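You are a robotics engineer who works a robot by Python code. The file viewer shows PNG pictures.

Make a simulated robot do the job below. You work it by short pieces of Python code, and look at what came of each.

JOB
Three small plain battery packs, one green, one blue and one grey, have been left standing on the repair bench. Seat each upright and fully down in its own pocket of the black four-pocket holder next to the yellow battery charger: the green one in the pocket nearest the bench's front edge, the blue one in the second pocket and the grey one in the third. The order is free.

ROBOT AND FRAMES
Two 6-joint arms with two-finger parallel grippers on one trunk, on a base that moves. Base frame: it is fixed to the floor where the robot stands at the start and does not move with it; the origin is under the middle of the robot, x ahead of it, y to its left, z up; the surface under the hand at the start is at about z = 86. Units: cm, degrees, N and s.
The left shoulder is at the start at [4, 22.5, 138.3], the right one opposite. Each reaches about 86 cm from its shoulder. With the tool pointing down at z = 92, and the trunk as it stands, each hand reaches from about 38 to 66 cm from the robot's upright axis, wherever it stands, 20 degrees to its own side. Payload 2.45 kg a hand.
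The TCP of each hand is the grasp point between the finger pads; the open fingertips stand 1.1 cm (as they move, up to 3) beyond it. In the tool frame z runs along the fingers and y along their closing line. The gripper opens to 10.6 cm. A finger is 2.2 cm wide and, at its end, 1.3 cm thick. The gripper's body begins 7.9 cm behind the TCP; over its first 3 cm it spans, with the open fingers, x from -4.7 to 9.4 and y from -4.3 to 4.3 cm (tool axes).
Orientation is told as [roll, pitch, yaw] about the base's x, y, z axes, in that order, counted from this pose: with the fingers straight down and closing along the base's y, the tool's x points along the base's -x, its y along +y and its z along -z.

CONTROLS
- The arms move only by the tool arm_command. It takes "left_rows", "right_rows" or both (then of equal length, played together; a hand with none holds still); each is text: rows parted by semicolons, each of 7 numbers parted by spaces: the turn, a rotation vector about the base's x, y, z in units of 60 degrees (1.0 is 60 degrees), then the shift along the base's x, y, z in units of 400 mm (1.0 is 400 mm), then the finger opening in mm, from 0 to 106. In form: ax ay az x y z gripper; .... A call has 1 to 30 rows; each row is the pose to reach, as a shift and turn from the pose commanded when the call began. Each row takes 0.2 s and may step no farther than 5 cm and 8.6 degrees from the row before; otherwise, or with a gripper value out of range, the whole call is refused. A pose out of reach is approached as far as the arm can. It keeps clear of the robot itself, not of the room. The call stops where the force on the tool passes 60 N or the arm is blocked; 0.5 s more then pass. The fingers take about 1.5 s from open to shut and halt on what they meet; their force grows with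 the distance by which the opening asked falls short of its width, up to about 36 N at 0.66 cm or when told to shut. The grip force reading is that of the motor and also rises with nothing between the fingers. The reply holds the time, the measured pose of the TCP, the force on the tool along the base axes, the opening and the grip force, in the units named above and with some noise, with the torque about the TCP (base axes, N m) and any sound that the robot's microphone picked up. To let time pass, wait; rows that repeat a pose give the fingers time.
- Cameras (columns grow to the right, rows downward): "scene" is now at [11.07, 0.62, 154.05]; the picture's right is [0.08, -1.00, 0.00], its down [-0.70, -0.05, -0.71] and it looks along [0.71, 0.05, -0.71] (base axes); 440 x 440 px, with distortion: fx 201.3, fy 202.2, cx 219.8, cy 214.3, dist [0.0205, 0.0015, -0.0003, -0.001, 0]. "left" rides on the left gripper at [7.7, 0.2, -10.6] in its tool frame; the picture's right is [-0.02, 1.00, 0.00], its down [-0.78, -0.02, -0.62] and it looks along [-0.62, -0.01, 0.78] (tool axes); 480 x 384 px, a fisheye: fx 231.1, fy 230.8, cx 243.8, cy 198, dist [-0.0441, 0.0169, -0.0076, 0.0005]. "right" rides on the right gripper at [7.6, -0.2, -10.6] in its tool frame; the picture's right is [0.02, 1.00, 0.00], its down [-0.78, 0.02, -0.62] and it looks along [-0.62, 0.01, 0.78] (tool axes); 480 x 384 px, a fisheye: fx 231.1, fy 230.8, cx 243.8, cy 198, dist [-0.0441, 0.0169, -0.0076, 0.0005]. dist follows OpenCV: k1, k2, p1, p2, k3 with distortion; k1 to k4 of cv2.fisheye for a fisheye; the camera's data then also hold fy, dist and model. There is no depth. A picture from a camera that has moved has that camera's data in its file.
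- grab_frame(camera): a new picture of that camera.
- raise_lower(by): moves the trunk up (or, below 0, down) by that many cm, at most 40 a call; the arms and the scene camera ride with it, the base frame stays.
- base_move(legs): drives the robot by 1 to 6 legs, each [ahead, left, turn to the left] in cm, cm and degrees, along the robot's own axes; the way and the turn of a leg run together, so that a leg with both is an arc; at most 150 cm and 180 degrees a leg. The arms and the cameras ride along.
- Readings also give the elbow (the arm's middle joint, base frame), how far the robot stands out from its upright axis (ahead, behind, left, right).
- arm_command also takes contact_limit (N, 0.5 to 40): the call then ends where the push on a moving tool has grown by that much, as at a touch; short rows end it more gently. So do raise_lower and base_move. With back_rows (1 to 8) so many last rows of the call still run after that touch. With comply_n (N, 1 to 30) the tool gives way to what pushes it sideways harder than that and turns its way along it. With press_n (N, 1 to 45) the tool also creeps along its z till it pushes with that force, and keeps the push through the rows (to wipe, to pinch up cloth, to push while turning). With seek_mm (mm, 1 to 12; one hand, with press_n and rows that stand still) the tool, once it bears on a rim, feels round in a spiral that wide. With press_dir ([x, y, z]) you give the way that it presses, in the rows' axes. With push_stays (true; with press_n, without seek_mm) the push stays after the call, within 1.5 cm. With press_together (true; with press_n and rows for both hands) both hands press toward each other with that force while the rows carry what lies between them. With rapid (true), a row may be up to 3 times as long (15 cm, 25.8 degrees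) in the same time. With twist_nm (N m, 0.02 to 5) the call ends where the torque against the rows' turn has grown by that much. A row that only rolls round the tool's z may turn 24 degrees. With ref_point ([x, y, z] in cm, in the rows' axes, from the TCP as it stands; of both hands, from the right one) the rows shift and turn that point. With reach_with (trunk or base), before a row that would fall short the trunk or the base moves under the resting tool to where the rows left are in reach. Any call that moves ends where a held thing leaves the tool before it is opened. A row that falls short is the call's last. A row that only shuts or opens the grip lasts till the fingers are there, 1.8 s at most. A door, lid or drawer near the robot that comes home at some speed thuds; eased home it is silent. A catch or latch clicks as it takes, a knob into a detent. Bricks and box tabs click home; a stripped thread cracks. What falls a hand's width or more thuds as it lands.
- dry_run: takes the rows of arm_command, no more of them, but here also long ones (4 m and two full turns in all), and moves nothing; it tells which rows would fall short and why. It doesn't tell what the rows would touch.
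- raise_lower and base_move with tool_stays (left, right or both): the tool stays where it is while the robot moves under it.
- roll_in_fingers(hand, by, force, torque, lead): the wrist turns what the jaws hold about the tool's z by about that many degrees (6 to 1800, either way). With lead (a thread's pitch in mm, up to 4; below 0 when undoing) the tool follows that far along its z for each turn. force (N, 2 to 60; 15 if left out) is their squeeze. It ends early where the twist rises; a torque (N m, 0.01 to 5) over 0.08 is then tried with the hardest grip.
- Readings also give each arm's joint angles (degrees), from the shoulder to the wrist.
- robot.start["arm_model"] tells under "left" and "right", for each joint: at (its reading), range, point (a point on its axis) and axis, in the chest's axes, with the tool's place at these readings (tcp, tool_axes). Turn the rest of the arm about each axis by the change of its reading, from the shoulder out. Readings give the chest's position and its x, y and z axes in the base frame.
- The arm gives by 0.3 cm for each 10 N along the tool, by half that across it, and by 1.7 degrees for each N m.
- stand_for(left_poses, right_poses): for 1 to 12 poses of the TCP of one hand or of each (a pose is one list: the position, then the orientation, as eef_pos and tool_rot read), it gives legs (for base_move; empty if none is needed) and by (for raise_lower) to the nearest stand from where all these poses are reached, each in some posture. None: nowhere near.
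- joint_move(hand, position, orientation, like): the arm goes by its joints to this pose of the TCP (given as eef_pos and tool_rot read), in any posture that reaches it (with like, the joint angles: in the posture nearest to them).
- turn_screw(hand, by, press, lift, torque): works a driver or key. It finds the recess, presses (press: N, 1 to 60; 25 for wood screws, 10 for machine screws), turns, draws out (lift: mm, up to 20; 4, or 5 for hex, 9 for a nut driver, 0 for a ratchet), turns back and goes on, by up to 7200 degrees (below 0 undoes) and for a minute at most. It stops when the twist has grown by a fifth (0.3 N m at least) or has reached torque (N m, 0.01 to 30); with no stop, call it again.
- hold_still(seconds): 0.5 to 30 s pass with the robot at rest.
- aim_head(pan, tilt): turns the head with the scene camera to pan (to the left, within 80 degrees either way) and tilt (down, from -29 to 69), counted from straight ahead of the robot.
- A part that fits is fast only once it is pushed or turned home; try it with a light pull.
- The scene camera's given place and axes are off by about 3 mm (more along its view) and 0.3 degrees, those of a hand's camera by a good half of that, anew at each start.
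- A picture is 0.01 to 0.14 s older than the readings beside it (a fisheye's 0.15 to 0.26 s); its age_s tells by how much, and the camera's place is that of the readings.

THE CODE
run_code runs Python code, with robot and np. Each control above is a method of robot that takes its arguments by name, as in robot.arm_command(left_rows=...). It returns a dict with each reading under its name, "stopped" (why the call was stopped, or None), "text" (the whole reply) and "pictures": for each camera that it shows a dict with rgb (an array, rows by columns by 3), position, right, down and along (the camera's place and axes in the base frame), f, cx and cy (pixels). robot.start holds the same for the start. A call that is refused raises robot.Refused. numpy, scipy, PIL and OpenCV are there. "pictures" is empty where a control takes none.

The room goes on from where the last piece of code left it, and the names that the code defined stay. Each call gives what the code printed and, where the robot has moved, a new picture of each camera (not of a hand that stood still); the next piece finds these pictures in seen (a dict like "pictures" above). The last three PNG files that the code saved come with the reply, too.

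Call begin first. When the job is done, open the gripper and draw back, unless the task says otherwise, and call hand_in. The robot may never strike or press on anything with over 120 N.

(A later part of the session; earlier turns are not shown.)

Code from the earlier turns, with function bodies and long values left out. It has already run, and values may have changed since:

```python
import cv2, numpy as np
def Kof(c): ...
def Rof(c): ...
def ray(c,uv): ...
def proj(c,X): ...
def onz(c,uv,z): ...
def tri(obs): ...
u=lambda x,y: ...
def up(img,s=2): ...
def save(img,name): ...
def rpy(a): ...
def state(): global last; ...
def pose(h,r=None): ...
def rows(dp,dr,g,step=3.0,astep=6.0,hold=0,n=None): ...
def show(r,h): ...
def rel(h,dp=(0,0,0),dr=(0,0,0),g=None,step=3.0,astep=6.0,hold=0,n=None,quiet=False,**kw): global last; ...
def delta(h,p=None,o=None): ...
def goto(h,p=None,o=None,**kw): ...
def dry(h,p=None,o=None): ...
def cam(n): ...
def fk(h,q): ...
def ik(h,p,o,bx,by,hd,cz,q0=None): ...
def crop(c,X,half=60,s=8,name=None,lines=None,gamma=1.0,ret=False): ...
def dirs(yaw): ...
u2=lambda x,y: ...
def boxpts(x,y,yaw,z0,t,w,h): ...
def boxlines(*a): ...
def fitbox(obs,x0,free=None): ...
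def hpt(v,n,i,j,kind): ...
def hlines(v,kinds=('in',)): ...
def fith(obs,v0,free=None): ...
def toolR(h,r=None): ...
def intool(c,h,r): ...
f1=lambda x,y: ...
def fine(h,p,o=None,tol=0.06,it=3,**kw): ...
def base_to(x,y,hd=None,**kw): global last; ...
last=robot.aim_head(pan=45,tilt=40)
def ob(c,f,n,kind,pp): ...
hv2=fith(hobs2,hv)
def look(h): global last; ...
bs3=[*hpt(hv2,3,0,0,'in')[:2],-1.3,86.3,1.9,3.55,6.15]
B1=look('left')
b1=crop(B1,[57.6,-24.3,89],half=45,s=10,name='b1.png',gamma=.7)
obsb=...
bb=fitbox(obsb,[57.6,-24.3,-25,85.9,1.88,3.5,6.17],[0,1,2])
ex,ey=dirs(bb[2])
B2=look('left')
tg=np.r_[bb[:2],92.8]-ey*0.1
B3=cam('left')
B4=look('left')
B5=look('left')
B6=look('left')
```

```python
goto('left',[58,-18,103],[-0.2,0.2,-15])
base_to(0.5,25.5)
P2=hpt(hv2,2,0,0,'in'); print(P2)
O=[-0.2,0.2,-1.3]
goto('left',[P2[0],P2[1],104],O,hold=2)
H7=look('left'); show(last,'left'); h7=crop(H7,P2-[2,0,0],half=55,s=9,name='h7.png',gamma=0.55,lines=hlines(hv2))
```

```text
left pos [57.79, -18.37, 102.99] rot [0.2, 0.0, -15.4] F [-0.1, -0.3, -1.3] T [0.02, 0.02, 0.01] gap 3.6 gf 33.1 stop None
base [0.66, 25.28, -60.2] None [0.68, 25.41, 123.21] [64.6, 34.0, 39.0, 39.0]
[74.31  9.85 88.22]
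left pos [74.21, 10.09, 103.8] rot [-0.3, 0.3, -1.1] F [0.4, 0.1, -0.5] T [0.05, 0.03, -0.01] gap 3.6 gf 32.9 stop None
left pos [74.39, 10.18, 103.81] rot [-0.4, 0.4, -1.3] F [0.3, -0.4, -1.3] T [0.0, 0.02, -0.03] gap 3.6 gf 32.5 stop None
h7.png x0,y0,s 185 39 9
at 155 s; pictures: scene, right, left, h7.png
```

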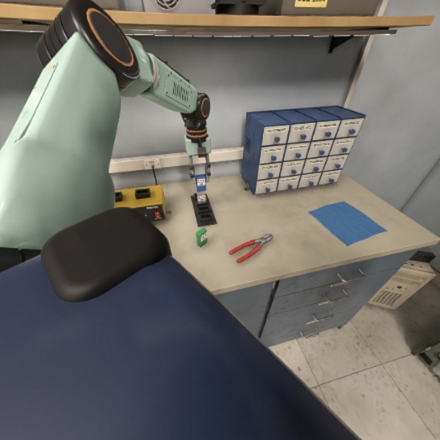

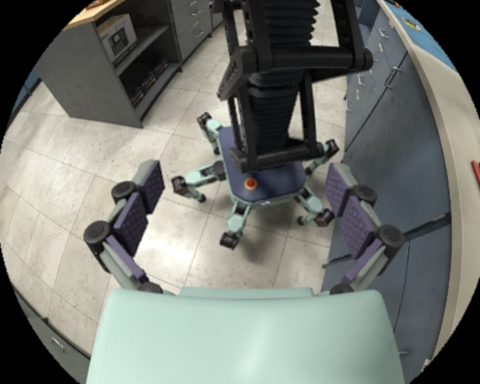

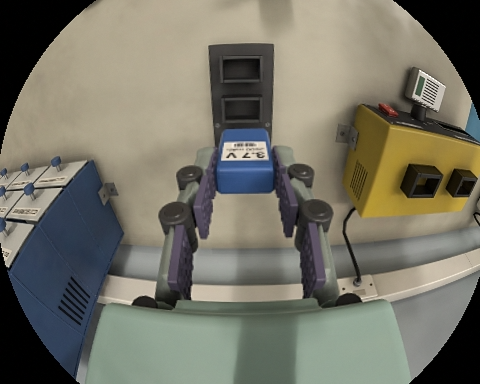

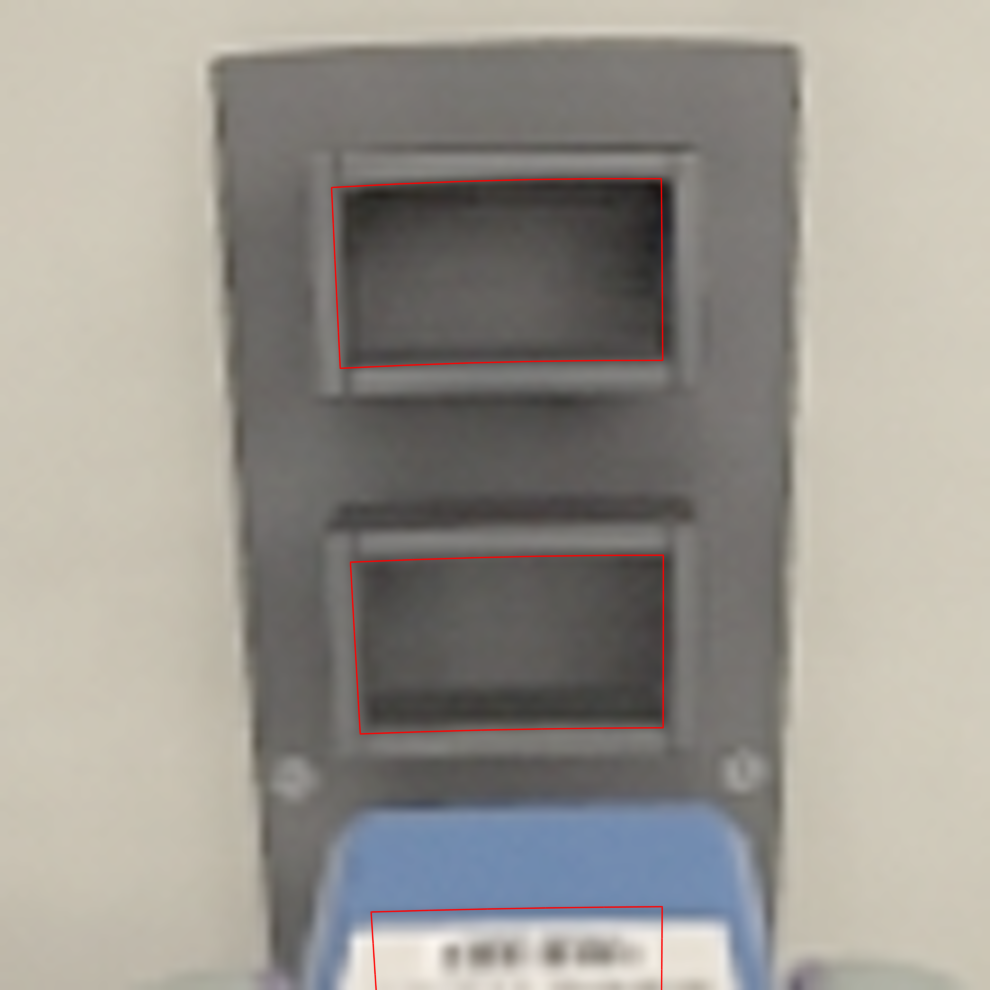

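```python
T2=np.array([74.19,9.80,95.6])
goto('left',T2+[0,0,2.0],O,step=1.5,hold=3)
state(); goto('left',T2+[0,0,0.6],O,step=0.4,hold=3,contact_limit=4)
state(); goto('left',T2,O,step=0.3,hold=3,contact_limit=4)
A1=look('left'); show(last,'left'); a1=crop(A1,hpt(hv2,2,-1,0,'in'),half=40,s=12,name='a1.png',gamma=.55)
```

```text
left pos [74.04, 9.61, 97.62] rot [-0.4, 0.0, -1.2] F [0.4, -0.3, -0.6] T [0.01, 0.02, 0.0] gap 3.6 gf 33.0 stop None
left pos [74.26, 9.9, 96.26] rot [0.2, -0.1, -1.2] F [0.1, -0.6, -1.4] T [-0.05, -0.01, -0.01] gap 3.6 gf 33.8 stop None
left pos [74.27, 9.65, 95.7] rot [-0.2, 0.4, -1.5] F [0.7, 0.4, -1.2] T [-0.02, 0.05, -0.01] gap 3.6 gf 32.7 stop None
left pos [74.26, 9.69, 95.71] rot [-0.2, 0.4, -1.5] F [0.2, 0.3, -0.3] T [0.01, 0.02, 0.0] gap 3.6 gf 32.6 stop None
a1.png x0,y0,s 204 86 12
at 162 s; pictures: scene, left, a1.png
```

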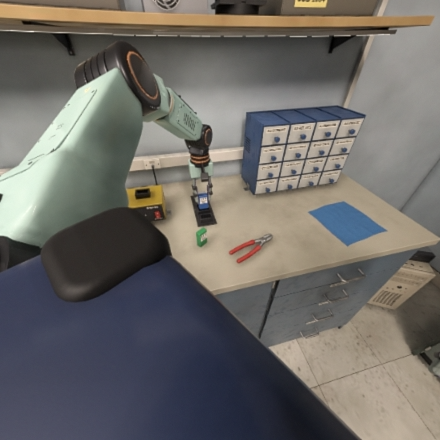

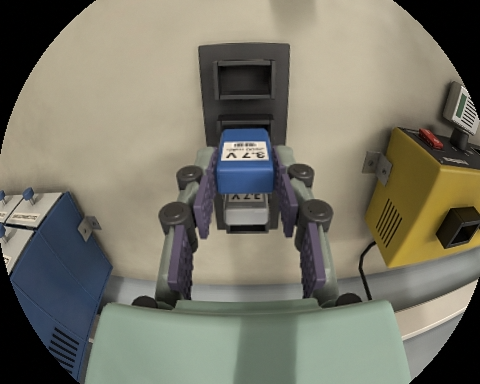

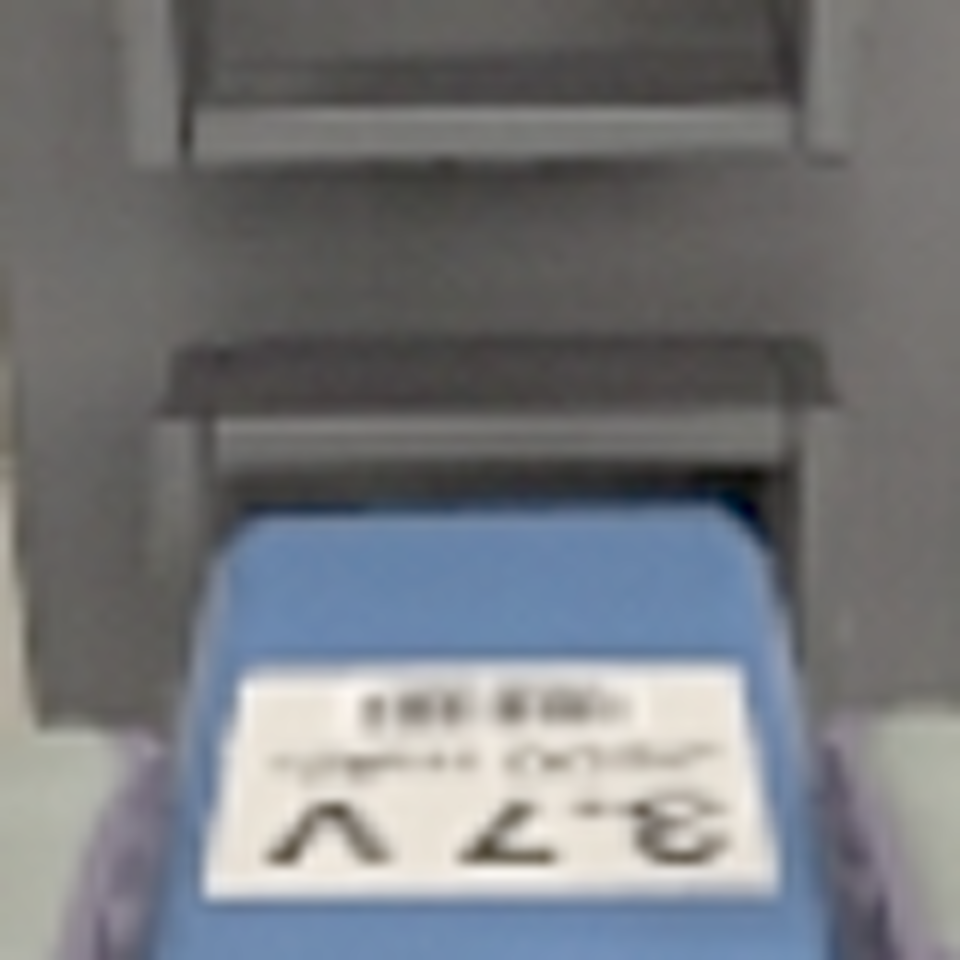

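```python
rel('left',[0.1,0.08,-0.4],step=0.15,hold=2,contact_limit=4)
A1=look('left'); show(last,'left'); a1=crop(A1,hpt(hv2,2,-1,0,'in'),half=40,s=12,name='a1.png',gamma=.55)
```

```text
left pos [74.26, 9.76, 95.17] rot [-0.2, 0.4, -1.5] F [0.4, 0.5, -1.3] T [0.01, 0.01, 0.0] gap 3.6 gf 32.7 stop None
left pos [74.27, 9.75, 95.18] rot [-0.2, 0.4, -1.5] F [-0.3, 0.6, -1.2] T [0.01, -0.01, 0.01] gap 3.6 gf 33.3 stop None
a1.png x0,y0,s 205 83 12
at 164 s; pictures: scene, left, a1.png
```

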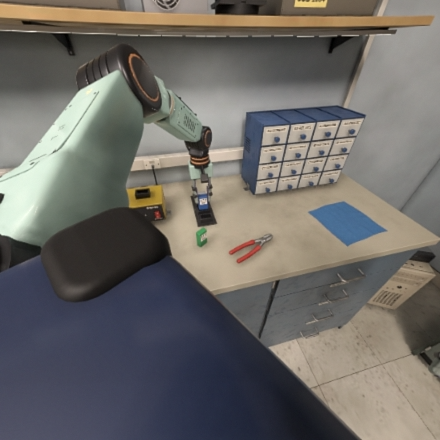

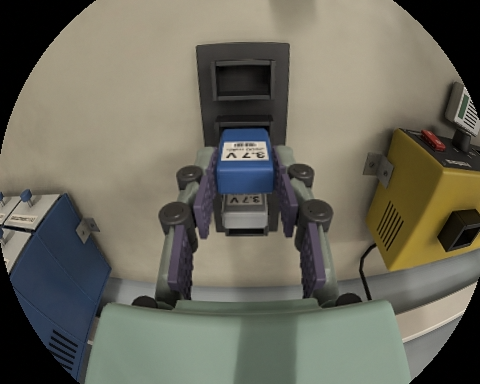

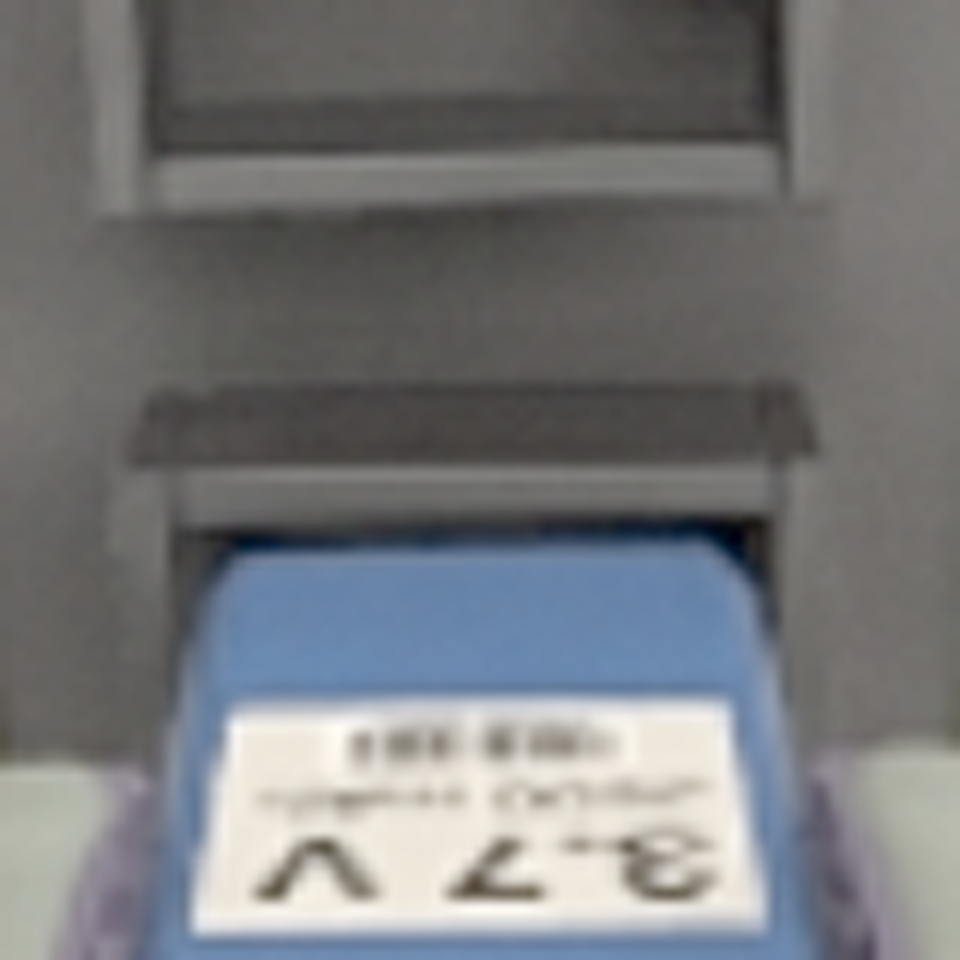

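```python
rel('left',[0.1,0,0],hold=2)
rel('left',[0,0,-1.2],step=0.12,contact_limit=4)
if not last['stopped']:
    rel('left',[0,0,-1.3],step=0.08,contact_limit=5)
A2=look('left'); print(last['left_eef_pos'],last['left_mean force']); a2=crop(A2,hpt(hv2,2,-1,0,'in'),half=40,s=12,name='a1.png',gamma=.55)
```

```text
left pos [74.36, 9.79, 95.09] rot [-0.2, 0.4, -1.5] F [0.2, -0.7, -0.8] T [0.01, 0.04, 0.02] gap 3.6 gf 32.9 stop None
left pos [74.33, 9.92, 93.96] rot [-0.2, 0.4, -1.5] F [0.4, 0.0, -0.5] T [0.02, 0.0, -0.03] gap 3.6 gf 32.9 stop None
left pos [74.5, 9.64, 93.13] rot [-0.2, 0.4, -1.5] F [-0.5, 0.5, -0.5] T [0.01, 0.01, -0.03] gap 3.6 gf 33.0 stop stopped in row 17 (left hand): the force on the tool changed by as much as was asked; the commanded pose now lies on the row's line, as far along as the tool got
[74.48, 9.65, 93.13] [0.03, -0.25, 0.13]
a1.png x0,y0,s 204 92 12
at 172 s; pictures: scene, left, a1.png
```

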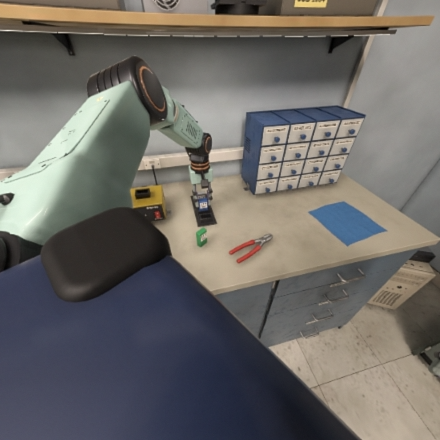

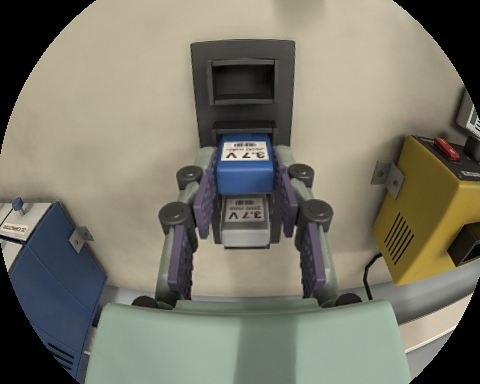

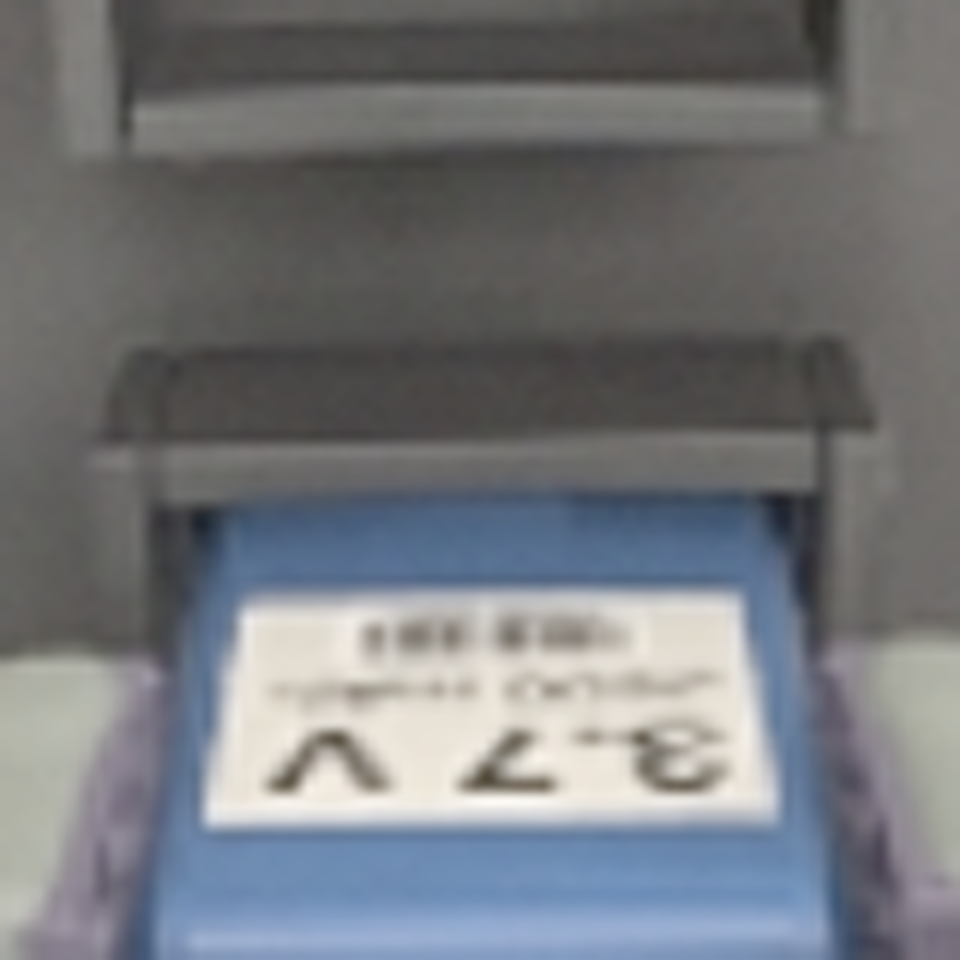

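```python
rel('left',g=42,hold=2)
rel('left',g=60,hold=1)
rel('left',[0,0,6.5],step=1.0,hold=1)
A3=look('left')
bs2=[*hpt(hv2,2,0,0,'in')[:2],-1.3,86.3,1.9,3.55,6.15]
crop(A3,hpt(hv2,2,-1,0,'in')+[0,0,2],half=60,s=8,name='a1.png',gamma=.6,lines=boxlines(*bs2)+boxlines(*bs3))
goto('left',[68,11,102],[0,0,10],g=75)
dry('left',[58,13.8,101],[0,0,45]); dry('left',[58,13.8,92.8],[0,0,45])
```

```text
left pos [74.33, 9.75, 93.06] rot [-0.2, 0.4, -1.5] F [-0.3, -0.5, -1.4] T [-0.01, 0.0, -0.01] gap 4.17 gf 0.0 stop None
left pos [74.34, 9.76, 93.05] rot [-0.2, 0.4, -1.5] F [0.5, -1.2, -0.6] T [-0.02, 0.02, 0.0] gap 5.93 gf 0.1 stop None
left pos [74.42, 9.77, 99.61] rot [-0.2, 0.4, -1.5] F [0.2, -0.1, -0.3] T [0.01, -0.04, -0.03] gap 6.0 gf 0.1 stop None
a1.png x0,y0,s 185 53 8
left pos [68.07, 10.96, 102.25] rot [0.0, -0.1, 9.9] F [-0.2, 0.4, -0.4] T [0.0, -0.01, 0.0] gap 7.5 gf 0.1 stop None
every row is in reach
every row is in reach
at 178 s; pictures: scene, left, a1.png
```

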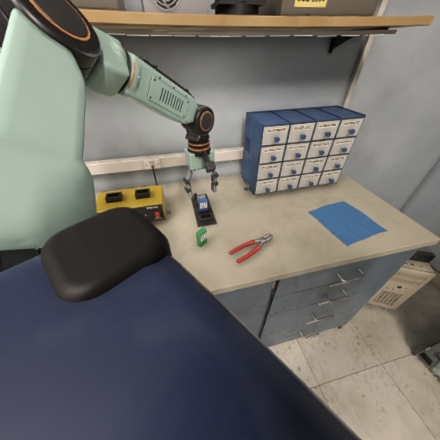

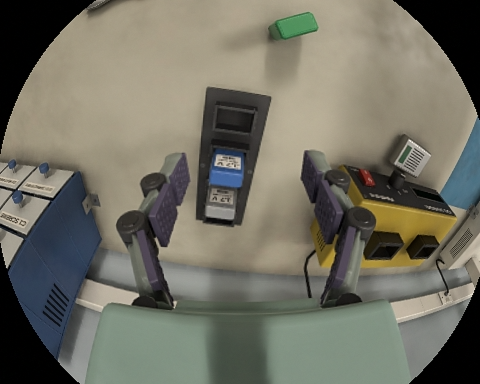

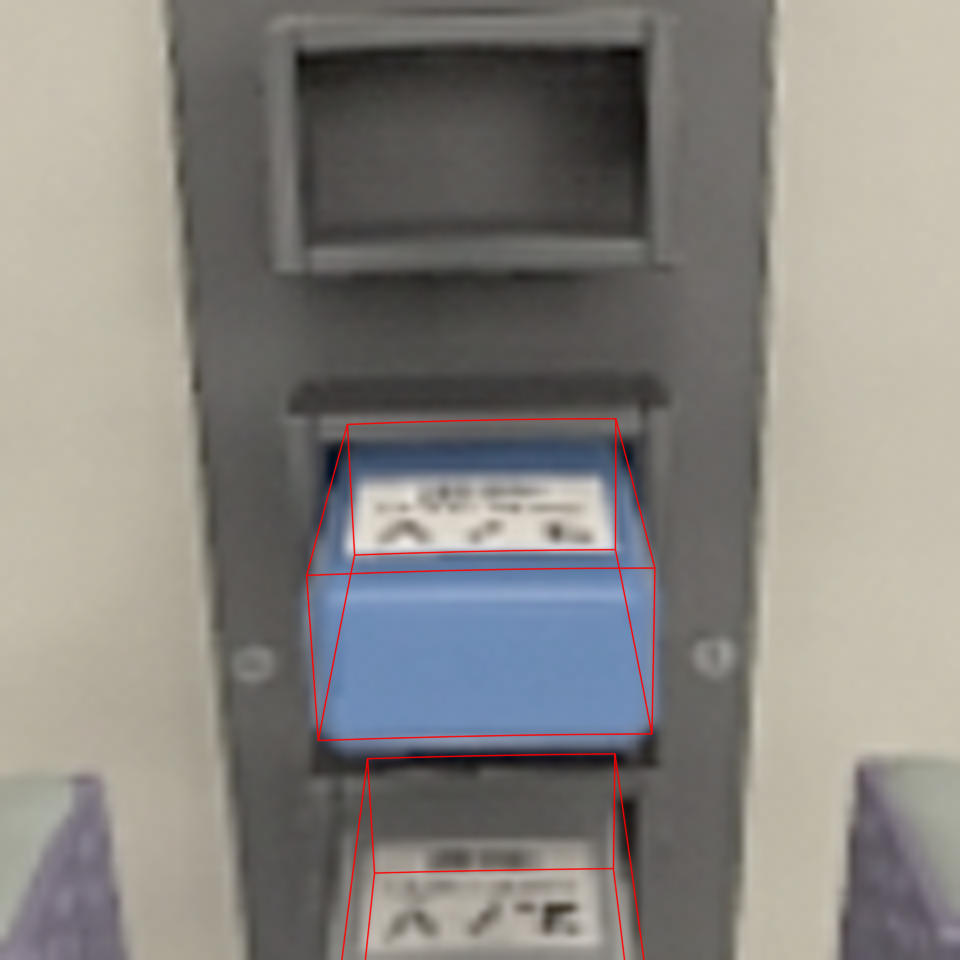

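```python
N0=look('left')
print(onz(N0,[(277,22),(313,12),(318,28),(281,39)],92.05))
for st in [(0.7,25.4,-60,123.2),(0.7,29,-60,123.2)]:
    for p in ([58,13.8,92.8],[58,13.8,100]): print(ik('left',p,[0,0,32],*st))
base_to(0.7,28.5)
goto('left',[59,14,100],[0,0,30],hold=2)
N1=look('left'); show(last,'left'); n1=crop(N1,[58,13.8,89.5],half=45,s=10,name='n1.png',gamma=.7)
```

```text
[[57.83 12.25 92.05]
 [55.95 15.13 92.05]
 [57.39 15.86 92.05]
 [59.37 12.87 92.05]]
(array([146.,  60.,   0., 110., -75., -48., 116.]), 0.0, array([ 52.,  37., 135.]))
(array([161.,  65.,   0., 112., -74., -64., 114.]), 0.0, array([ 51.,  42., 135.]))
(array([139.,  47.,   0., 106., -60., -39., 110.]), 0.0, array([ 51.,  34., 138.]))
(array([151.,  49.,   0., 108., -59., -51., 109.]), 0.0, array([ 50.,  38., 140.]))
base [0.58, 28.31, -60.4] None [0.88, 28.63, 123.15] [64.7, 33.7, 56.7, 39.0]
left pos [58.69, 14.22, 99.9] rot [0.0, -0.1, 30.2] F [1.1, 0.4, -0.3] T [-0.01, 0.0, 0.03] gap 7.5 gf 0.1 stop None
left pos [58.79, 14.27, 100.13] rot [-0.1, -0.1, 30.2] F [0.2, -1.3, -0.2] T [0.0, -0.01, -0.01] gap 7.5 gf 0.1 stop None
n1.png x0,y0,s 198 68 10
at 183 s; pictures: scene, right, left, n1.png
```

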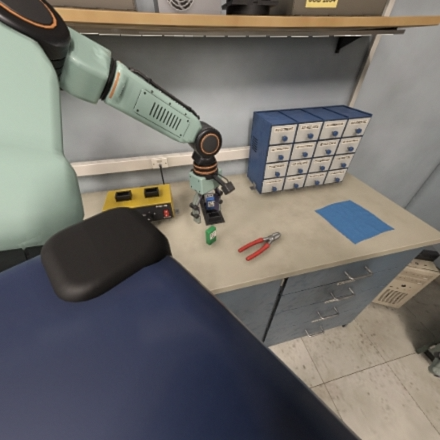

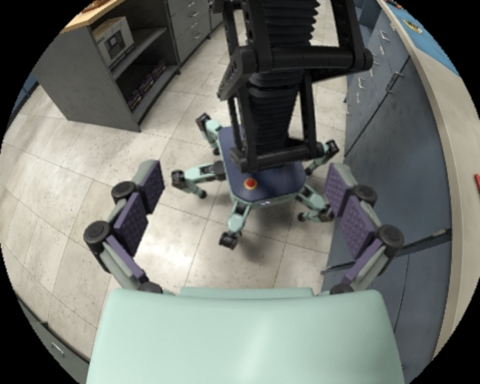

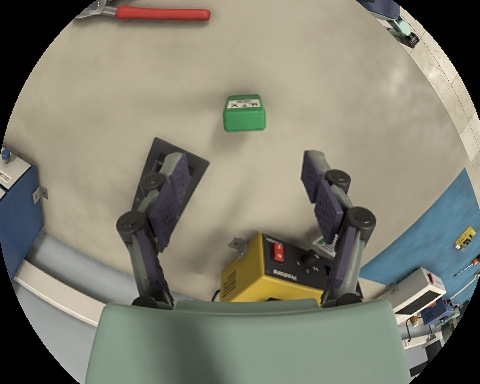

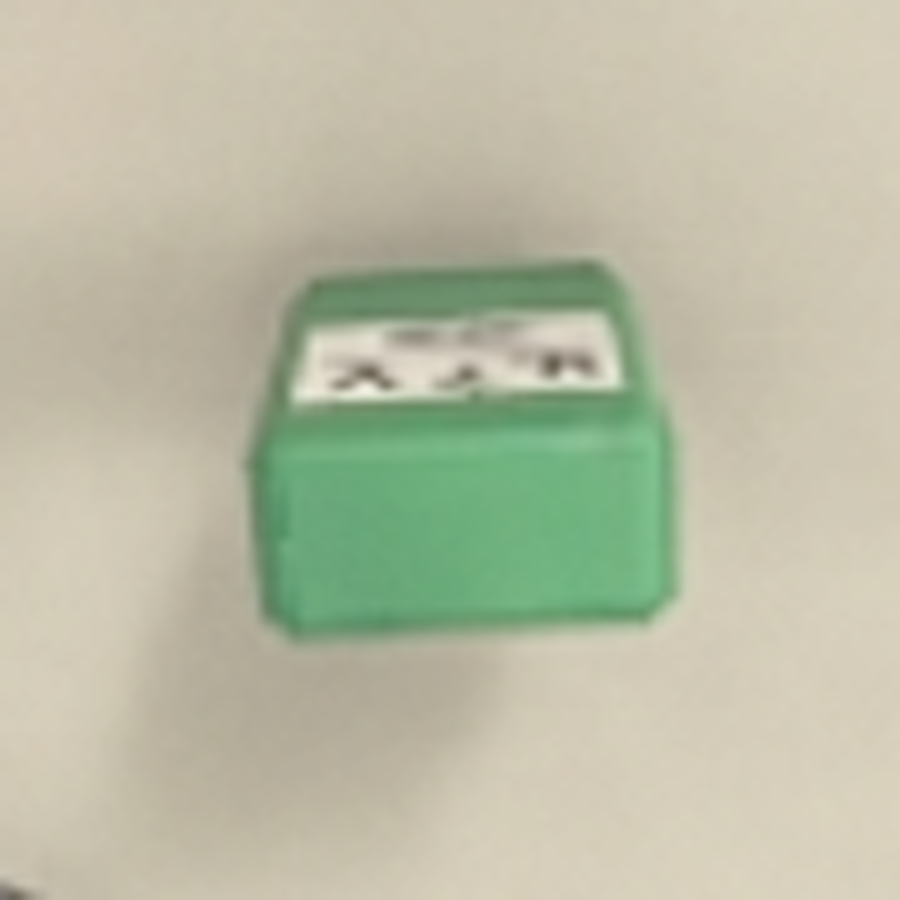

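```python
obsn=[(N1,(-1,-1,1),n1(248,435)),(N1,(-1,1,1),n1(675,412)),(N1,(1,1,1),n1(680,620)),(N1,(1,-1,1),n1(268,642)),(N1,(-1,-1,0),n1(295,280)),(N1,(-1,1,0),n1(620,258))]
bn=fitbox(obsn,[58,13.8,32,85.9,1.88,3.5,6.17],[0,1,2])
ex,ey=dirs(bn[2])
goto('left',np.r_[bn[:2],96.5]-ey*0.1,[0,0,bn[2]],step=1.0,hold=2,contact_limit=4)
N2=look('left'); show(last,'left'); n2=crop(N2,np.r_[bn[:2],90],half=45,s=10,name='n2.png',gamma=.7,lines=boxlines(*bn))
```

```text
fit [57.81 13.84 32.5  85.9   1.88  3.5   6.17] rms 0.2592467213001808
left pos [57.87, 13.59, 96.15] rot [0.1, 0.0, 32.2] F [0.1, 1.1, 0.9] T [0.01, 0.01, 0.0] gap 7.5 gf 0.0 stop None
left pos [57.84, 13.62, 96.19] rot [0.0, -0.1, 32.2] F [0.1, 0.6, 0.1] T [0.01, 0.01, 0.01] gap 7.5 gf 0.0 stop None
n2.png x0,y0,s 201 95 10
at 186 s; pictures: scene, left, n2.png
```

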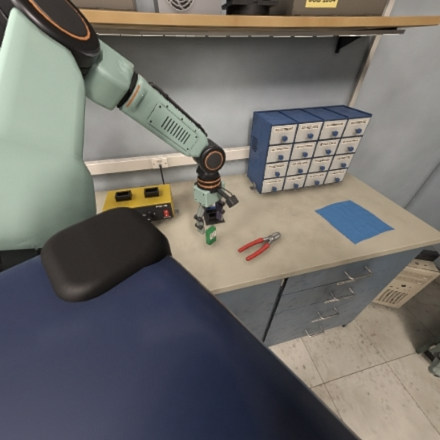

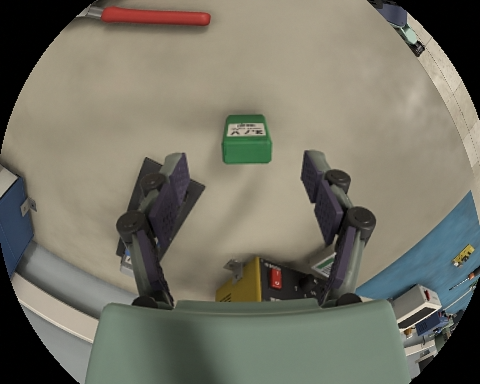

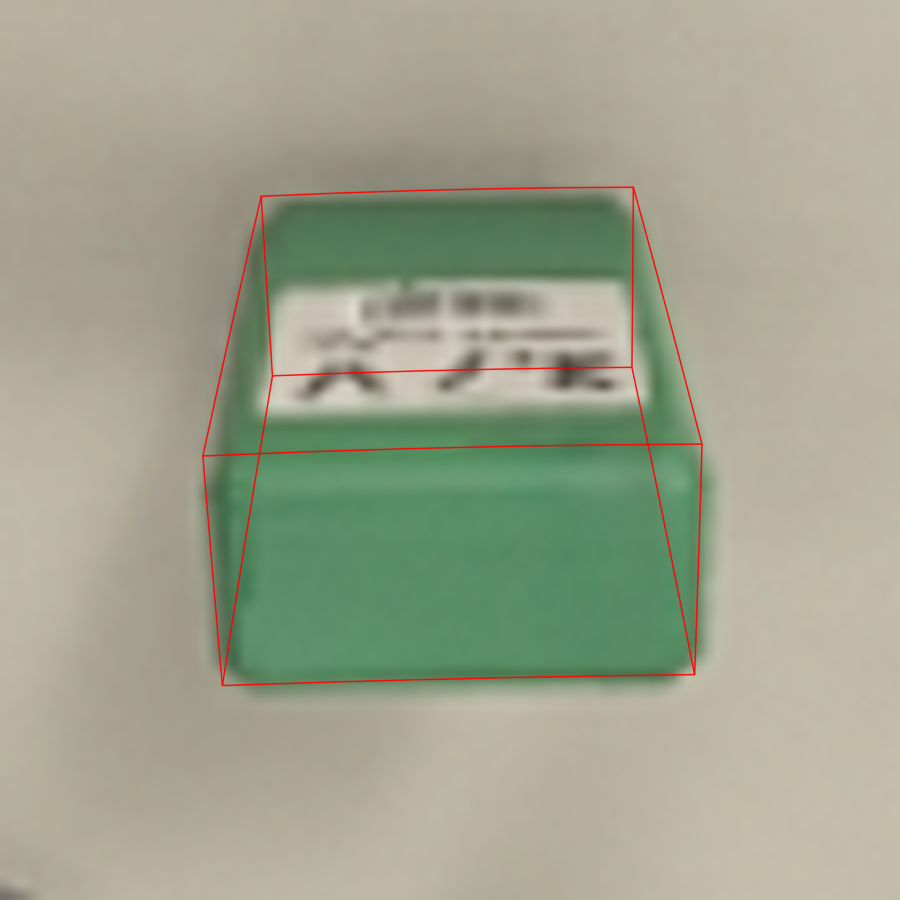

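```python
tg=np.r_[bn[:2],92.8]-ey*0.07+ex*0.03
goto('left',tg,[0,0,bn[2]],g=62,step=1.0,contact_limit=5,hold=2)
state(); goto('left',tg,[0,0,bn[2]],g=50,hold=3)
N3=look('left'); show(last,'left'); crop(N3,np.r_[bn[:2],90],half=50,s=9,name='n3.png',gamma=.7)
```

```text
left pos [57.91, 13.9, 93.05] rot [-0.1, 0.0, 32.7] F [-0.2, 0.8, -0.4] T [0.01, 0.0, -0.01] gap 6.15 gf 0.1 stop None
left pos [57.85, 13.79, 92.74] rot [-0.1, 0.0, 32.6] F [0.2, 0.2, 0.2] T [0.01, 0.02, 0.01] gap 4.95 gf 0.2 stop None
left pos [57.85, 13.78, 92.73] rot [0.0, 0.0, 32.7] F [0.0, -0.7, -0.2] T [-0.02, -0.01, 0.02] gap 4.95 gf 0.1 stop None
n3.png x0,y0,s 193 111 9
at 191 s; pictures: scene, left, n3.png
```

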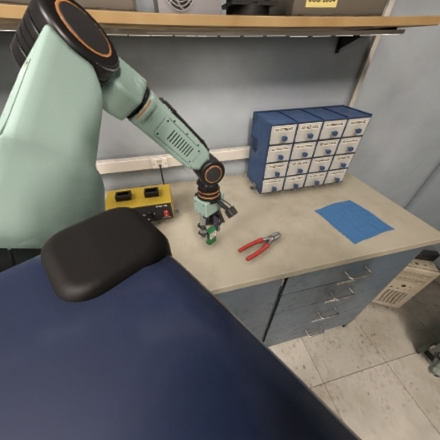

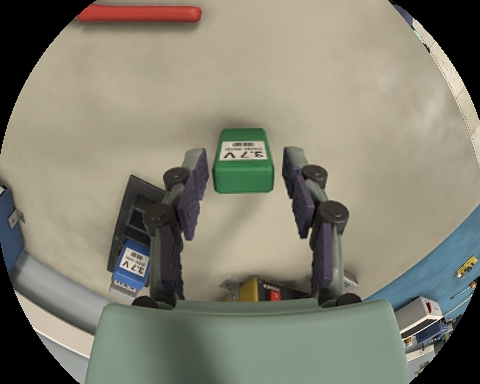

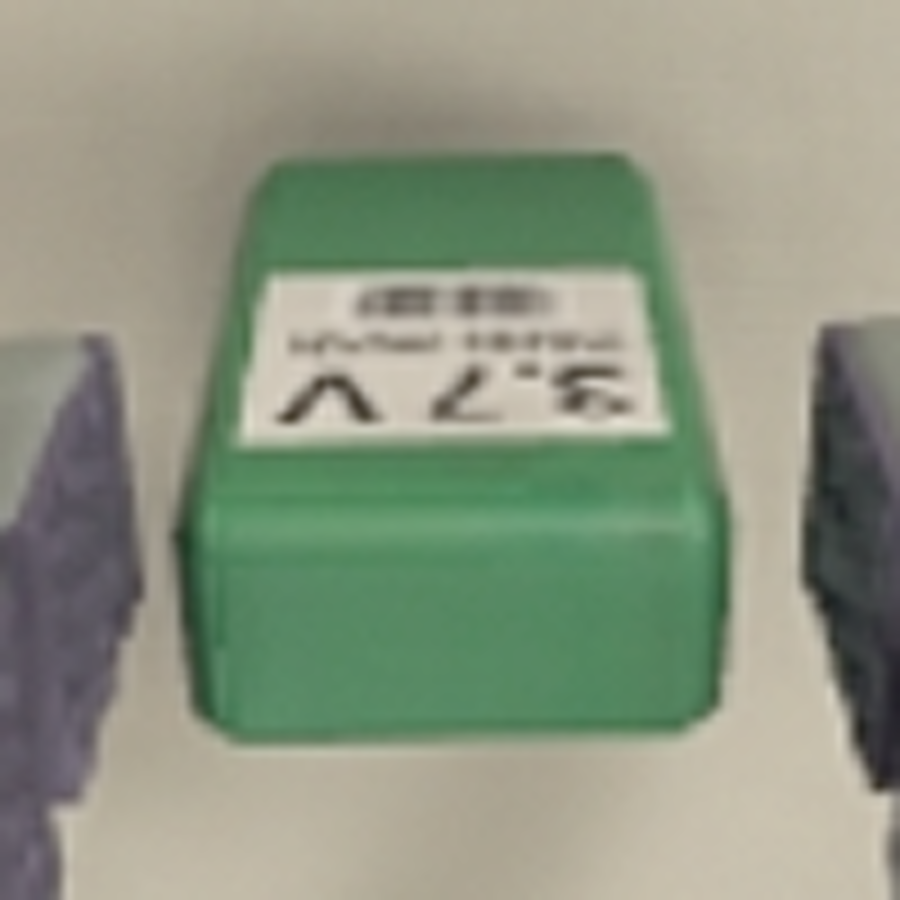

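```python
rel('left',-ey*0.09,g=43,hold=2)
rel('left',g=37,hold=1)
rel('left',g=29,hold=2)
N5=look('left'); N5r=dict(last); show(last,'left')
rel('left',[0,0,8.5],step=1.2)
N6=look('left'); print(last['left_mean force'])
crop(N5,np.r_[bn[:2],90],half=50,s=9,name='n5.png',gamma=.7)
assert 3.4<last['left_finger_gap']<3.8
P1=hpt(hv2,1,0,0,'in'); print(P1)
O=[N5r['left_tool_rot'][0],N5r['left_tool_rot'][1],-1.3]
goto('left',[P1[0],P1[1],103.5],O,hold=2,step=2)
H8=look('left'); show(last,'left'); h8=crop(H8,P1,half=55,s=9,name='h8.png',gamma=0.55,lines=hlines(hv2))
```

```text
left pos [57.89, 13.67, 92.74] rot [0.1, 0.0, 32.6] F [-0.1, 0.3, -1.2] T [0.0, -0.02, 0.0] gap 4.27 gf 0.1 stop None
left pos [57.89, 13.66, 92.74] rot [0.1, 0.0, 32.6] F [-0.3, 0.4, -0.3] T [0.04, 0.03, -0.02] gap 3.69 gf 0.1 stop None
left pos [57.89, 13.66, 92.75] rot [0.1, 0.0, 32.6] F [-0.5, -0.9, -0.3] T [-0.01, 0.02, 0.01] gap 3.61 gf 32.8 stop None
left pos [57.89, 13.66, 92.75] rot [0.1, 0.0, 32.6] F [0.5, 0.1, 0.3] T [0.01, 0.01, 0.03] gap 3.61 gf 32.3 stop None
left pos [57.84, 13.51, 101.15] rot [0.1, 0.0, 32.6] F [-0.2, 0.2, -0.3] T [-0.03, 0.0, 0.01] gap 3.61 gf 32.7 stop None
[0.05, 0.04, -0.54]
n5.png x0,y0,s 197 111 9
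[69.26  9.95 88.22]
left pos [69.36, 10.31, 103.58] rot [0.1, -0.2, -1.3] F [0.3, -1.1, -1.3] T [-0.01, 0.0, -0.02] gap 3.61 gf 32.4 stop None
left pos [69.35, 10.32, 103.61] rot [0.2, -0.1, -1.2] F [0.0, 0.5, -0.3] T [-0.01, 0.02, 0.01] gap 3.61 gf 33.1 stop None
h8.png x0,y0,s 185 54 9
at 200 s; pictures: scene, left, n5.png, h8.png
```

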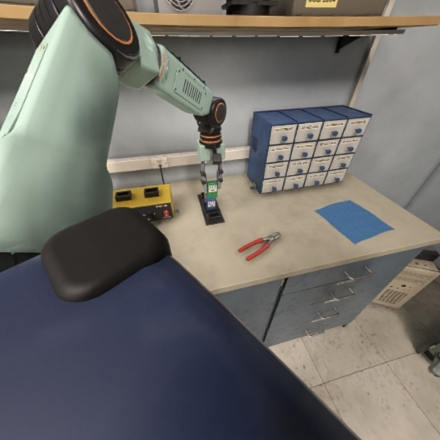

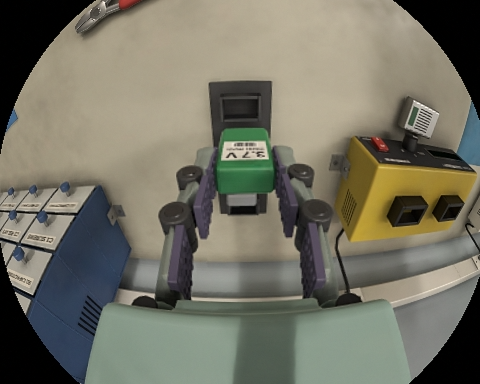

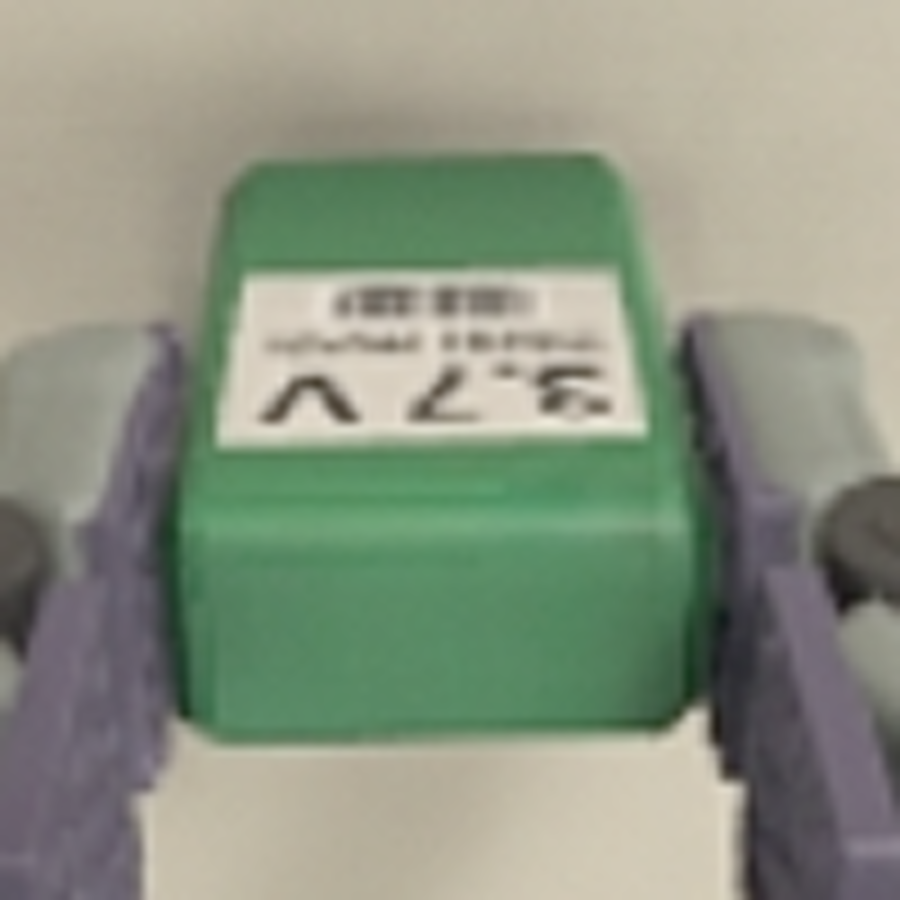

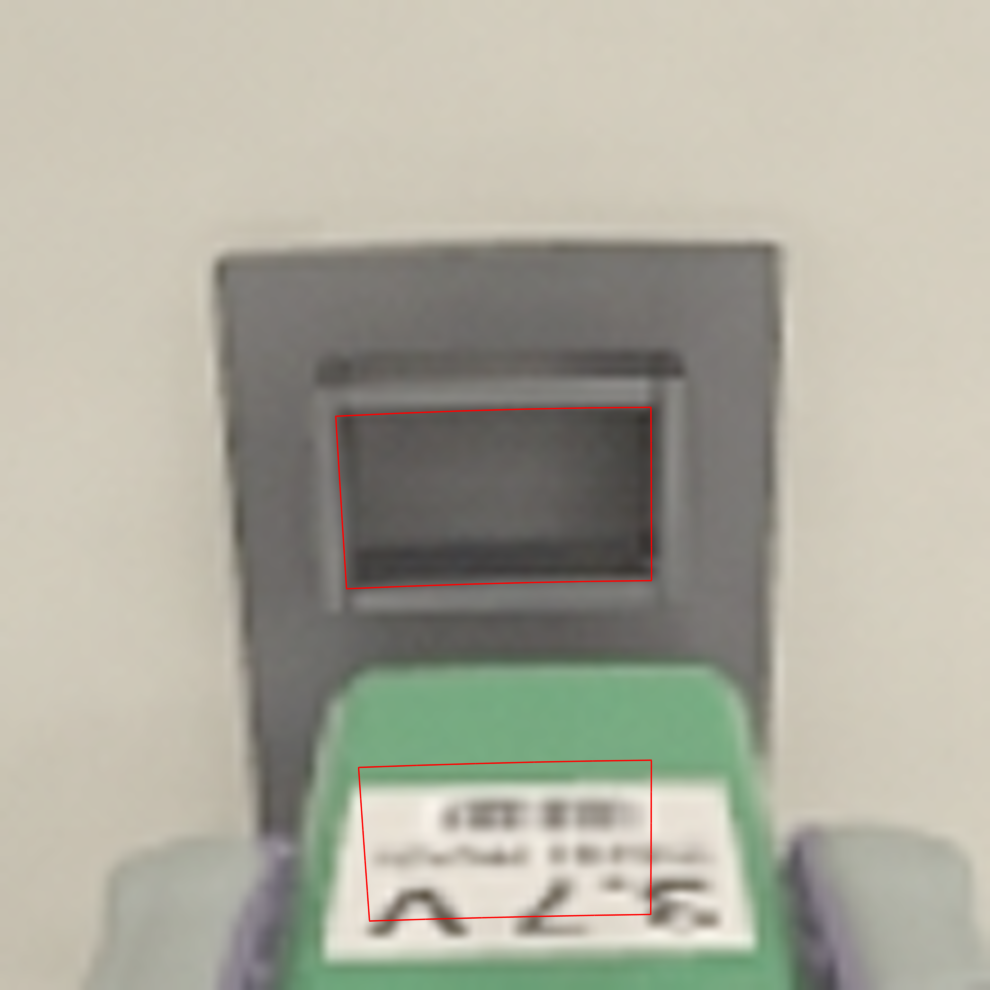

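```python
T1=np.array([69.24,9.88,95.4])
goto('left',T1+[0,0,2.0],O,step=1.5,hold=3)
state(); goto('left',T1+[0,0,0.6],O,step=0.4,hold=3,contact_limit=4)
state(); goto('left',T1,None,step=0.3,hold=3,contact_limit=4)
A1=look('left'); show(last,'left'); a1=crop(A1,hpt(hv2,1,-1,0,'in'),half=40,s=12,name='a1.png',gamma=.55)
```

```text
left pos [69.31, 9.48, 97.32] rot [0.1, 0.3, -1.3] F [-0.1, 0.5, -1.3] T [-0.01, 0.02, -0.03] gap 3.61 gf 32.8 stop None
left pos [69.18, 10.01, 96.16] rot [0.1, 0.3, -1.3] F [0.5, 0.1, -1.0] T [0.02, 0.02, 0.01] gap 3.61 gf 32.5 stop None
left pos [69.4, 9.86, 95.3] rot [0.1, 0.2, -1.3] F [-0.3, 0.2, -0.7] T [-0.02, 0.02, 0.01] gap 3.61 gf 32.6 stop None
left pos [69.41, 9.86, 95.3] rot [0.1, 0.2, -1.3] F [-0.7, 0.4, -0.6] T [-0.01, -0.04, 0.03] gap 3.61 gf 32.4 stop None
a1.png x0,y0,s 204 82 12
at 207 s; pictures: scene, left, a1.png
```

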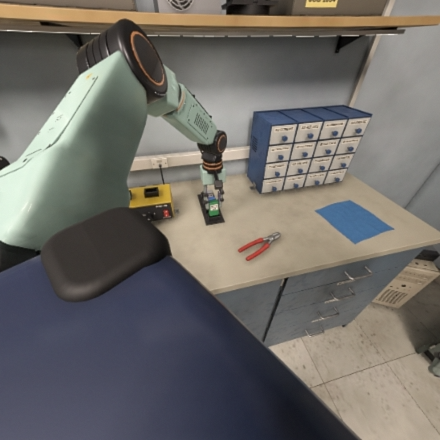

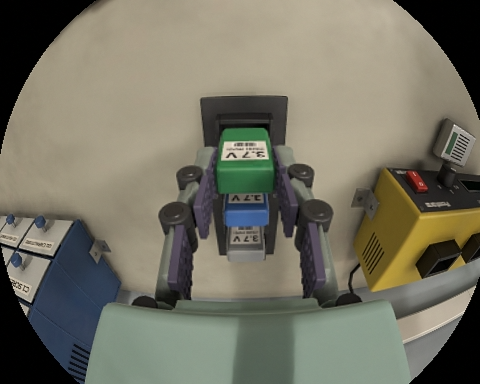

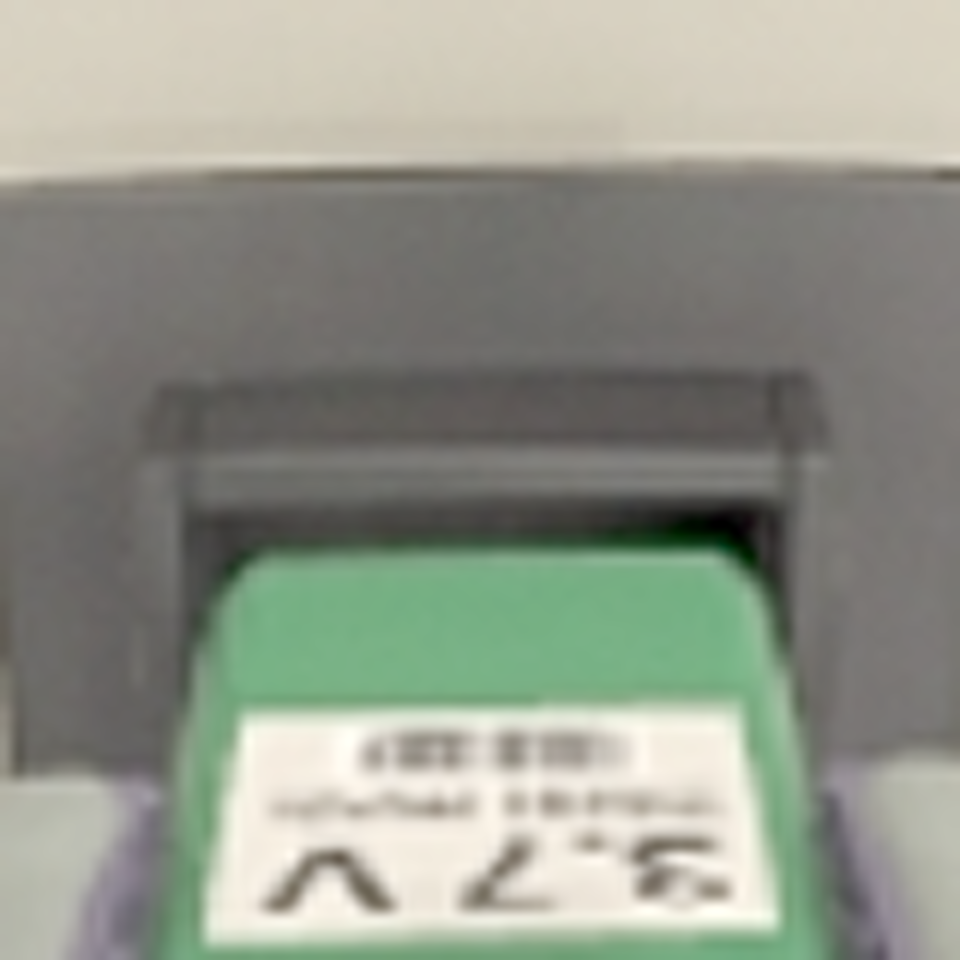

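```python
rel('left',[-0.03,0,-1.3],step=0.12,contact_limit=4)
if not last['stopped']:
    rel('left',[0,0,-1.4],step=0.08,contact_limit=5)
A2=look('left'); print(last['left_eef_pos'],last['left_mean force']); a2=crop(A2,hpt(hv2,1,-1,0,'in'),half=40,s=12,name='a1.png',gamma=.55)
```

```text
left pos [69.35, 9.88, 94.02] rot [0.2, 0.3, -1.3] F [1.1, -0.5, -1.6] T [-0.02, 0.01, 0.0] gap 3.61 gf 32.5 stop None
left pos [69.24, 9.91, 93.17] rot [0.1, 0.2, -1.3] F [-0.2, -1.2, -0.3] T [0.02, 0.04, 0.01] gap 3.61 gf 32.9 stop stopped in row 16 (left hand): the force on the tool changed by as much as was asked; the commanded pose now lies on the row's line, as far along as the tool got
[69.22, 9.92, 93.17] [0.14, -0.26, 0.31]
a1.png x0,y0,s 204 95 12
at 214 s; pictures: scene, left, a1.png
```

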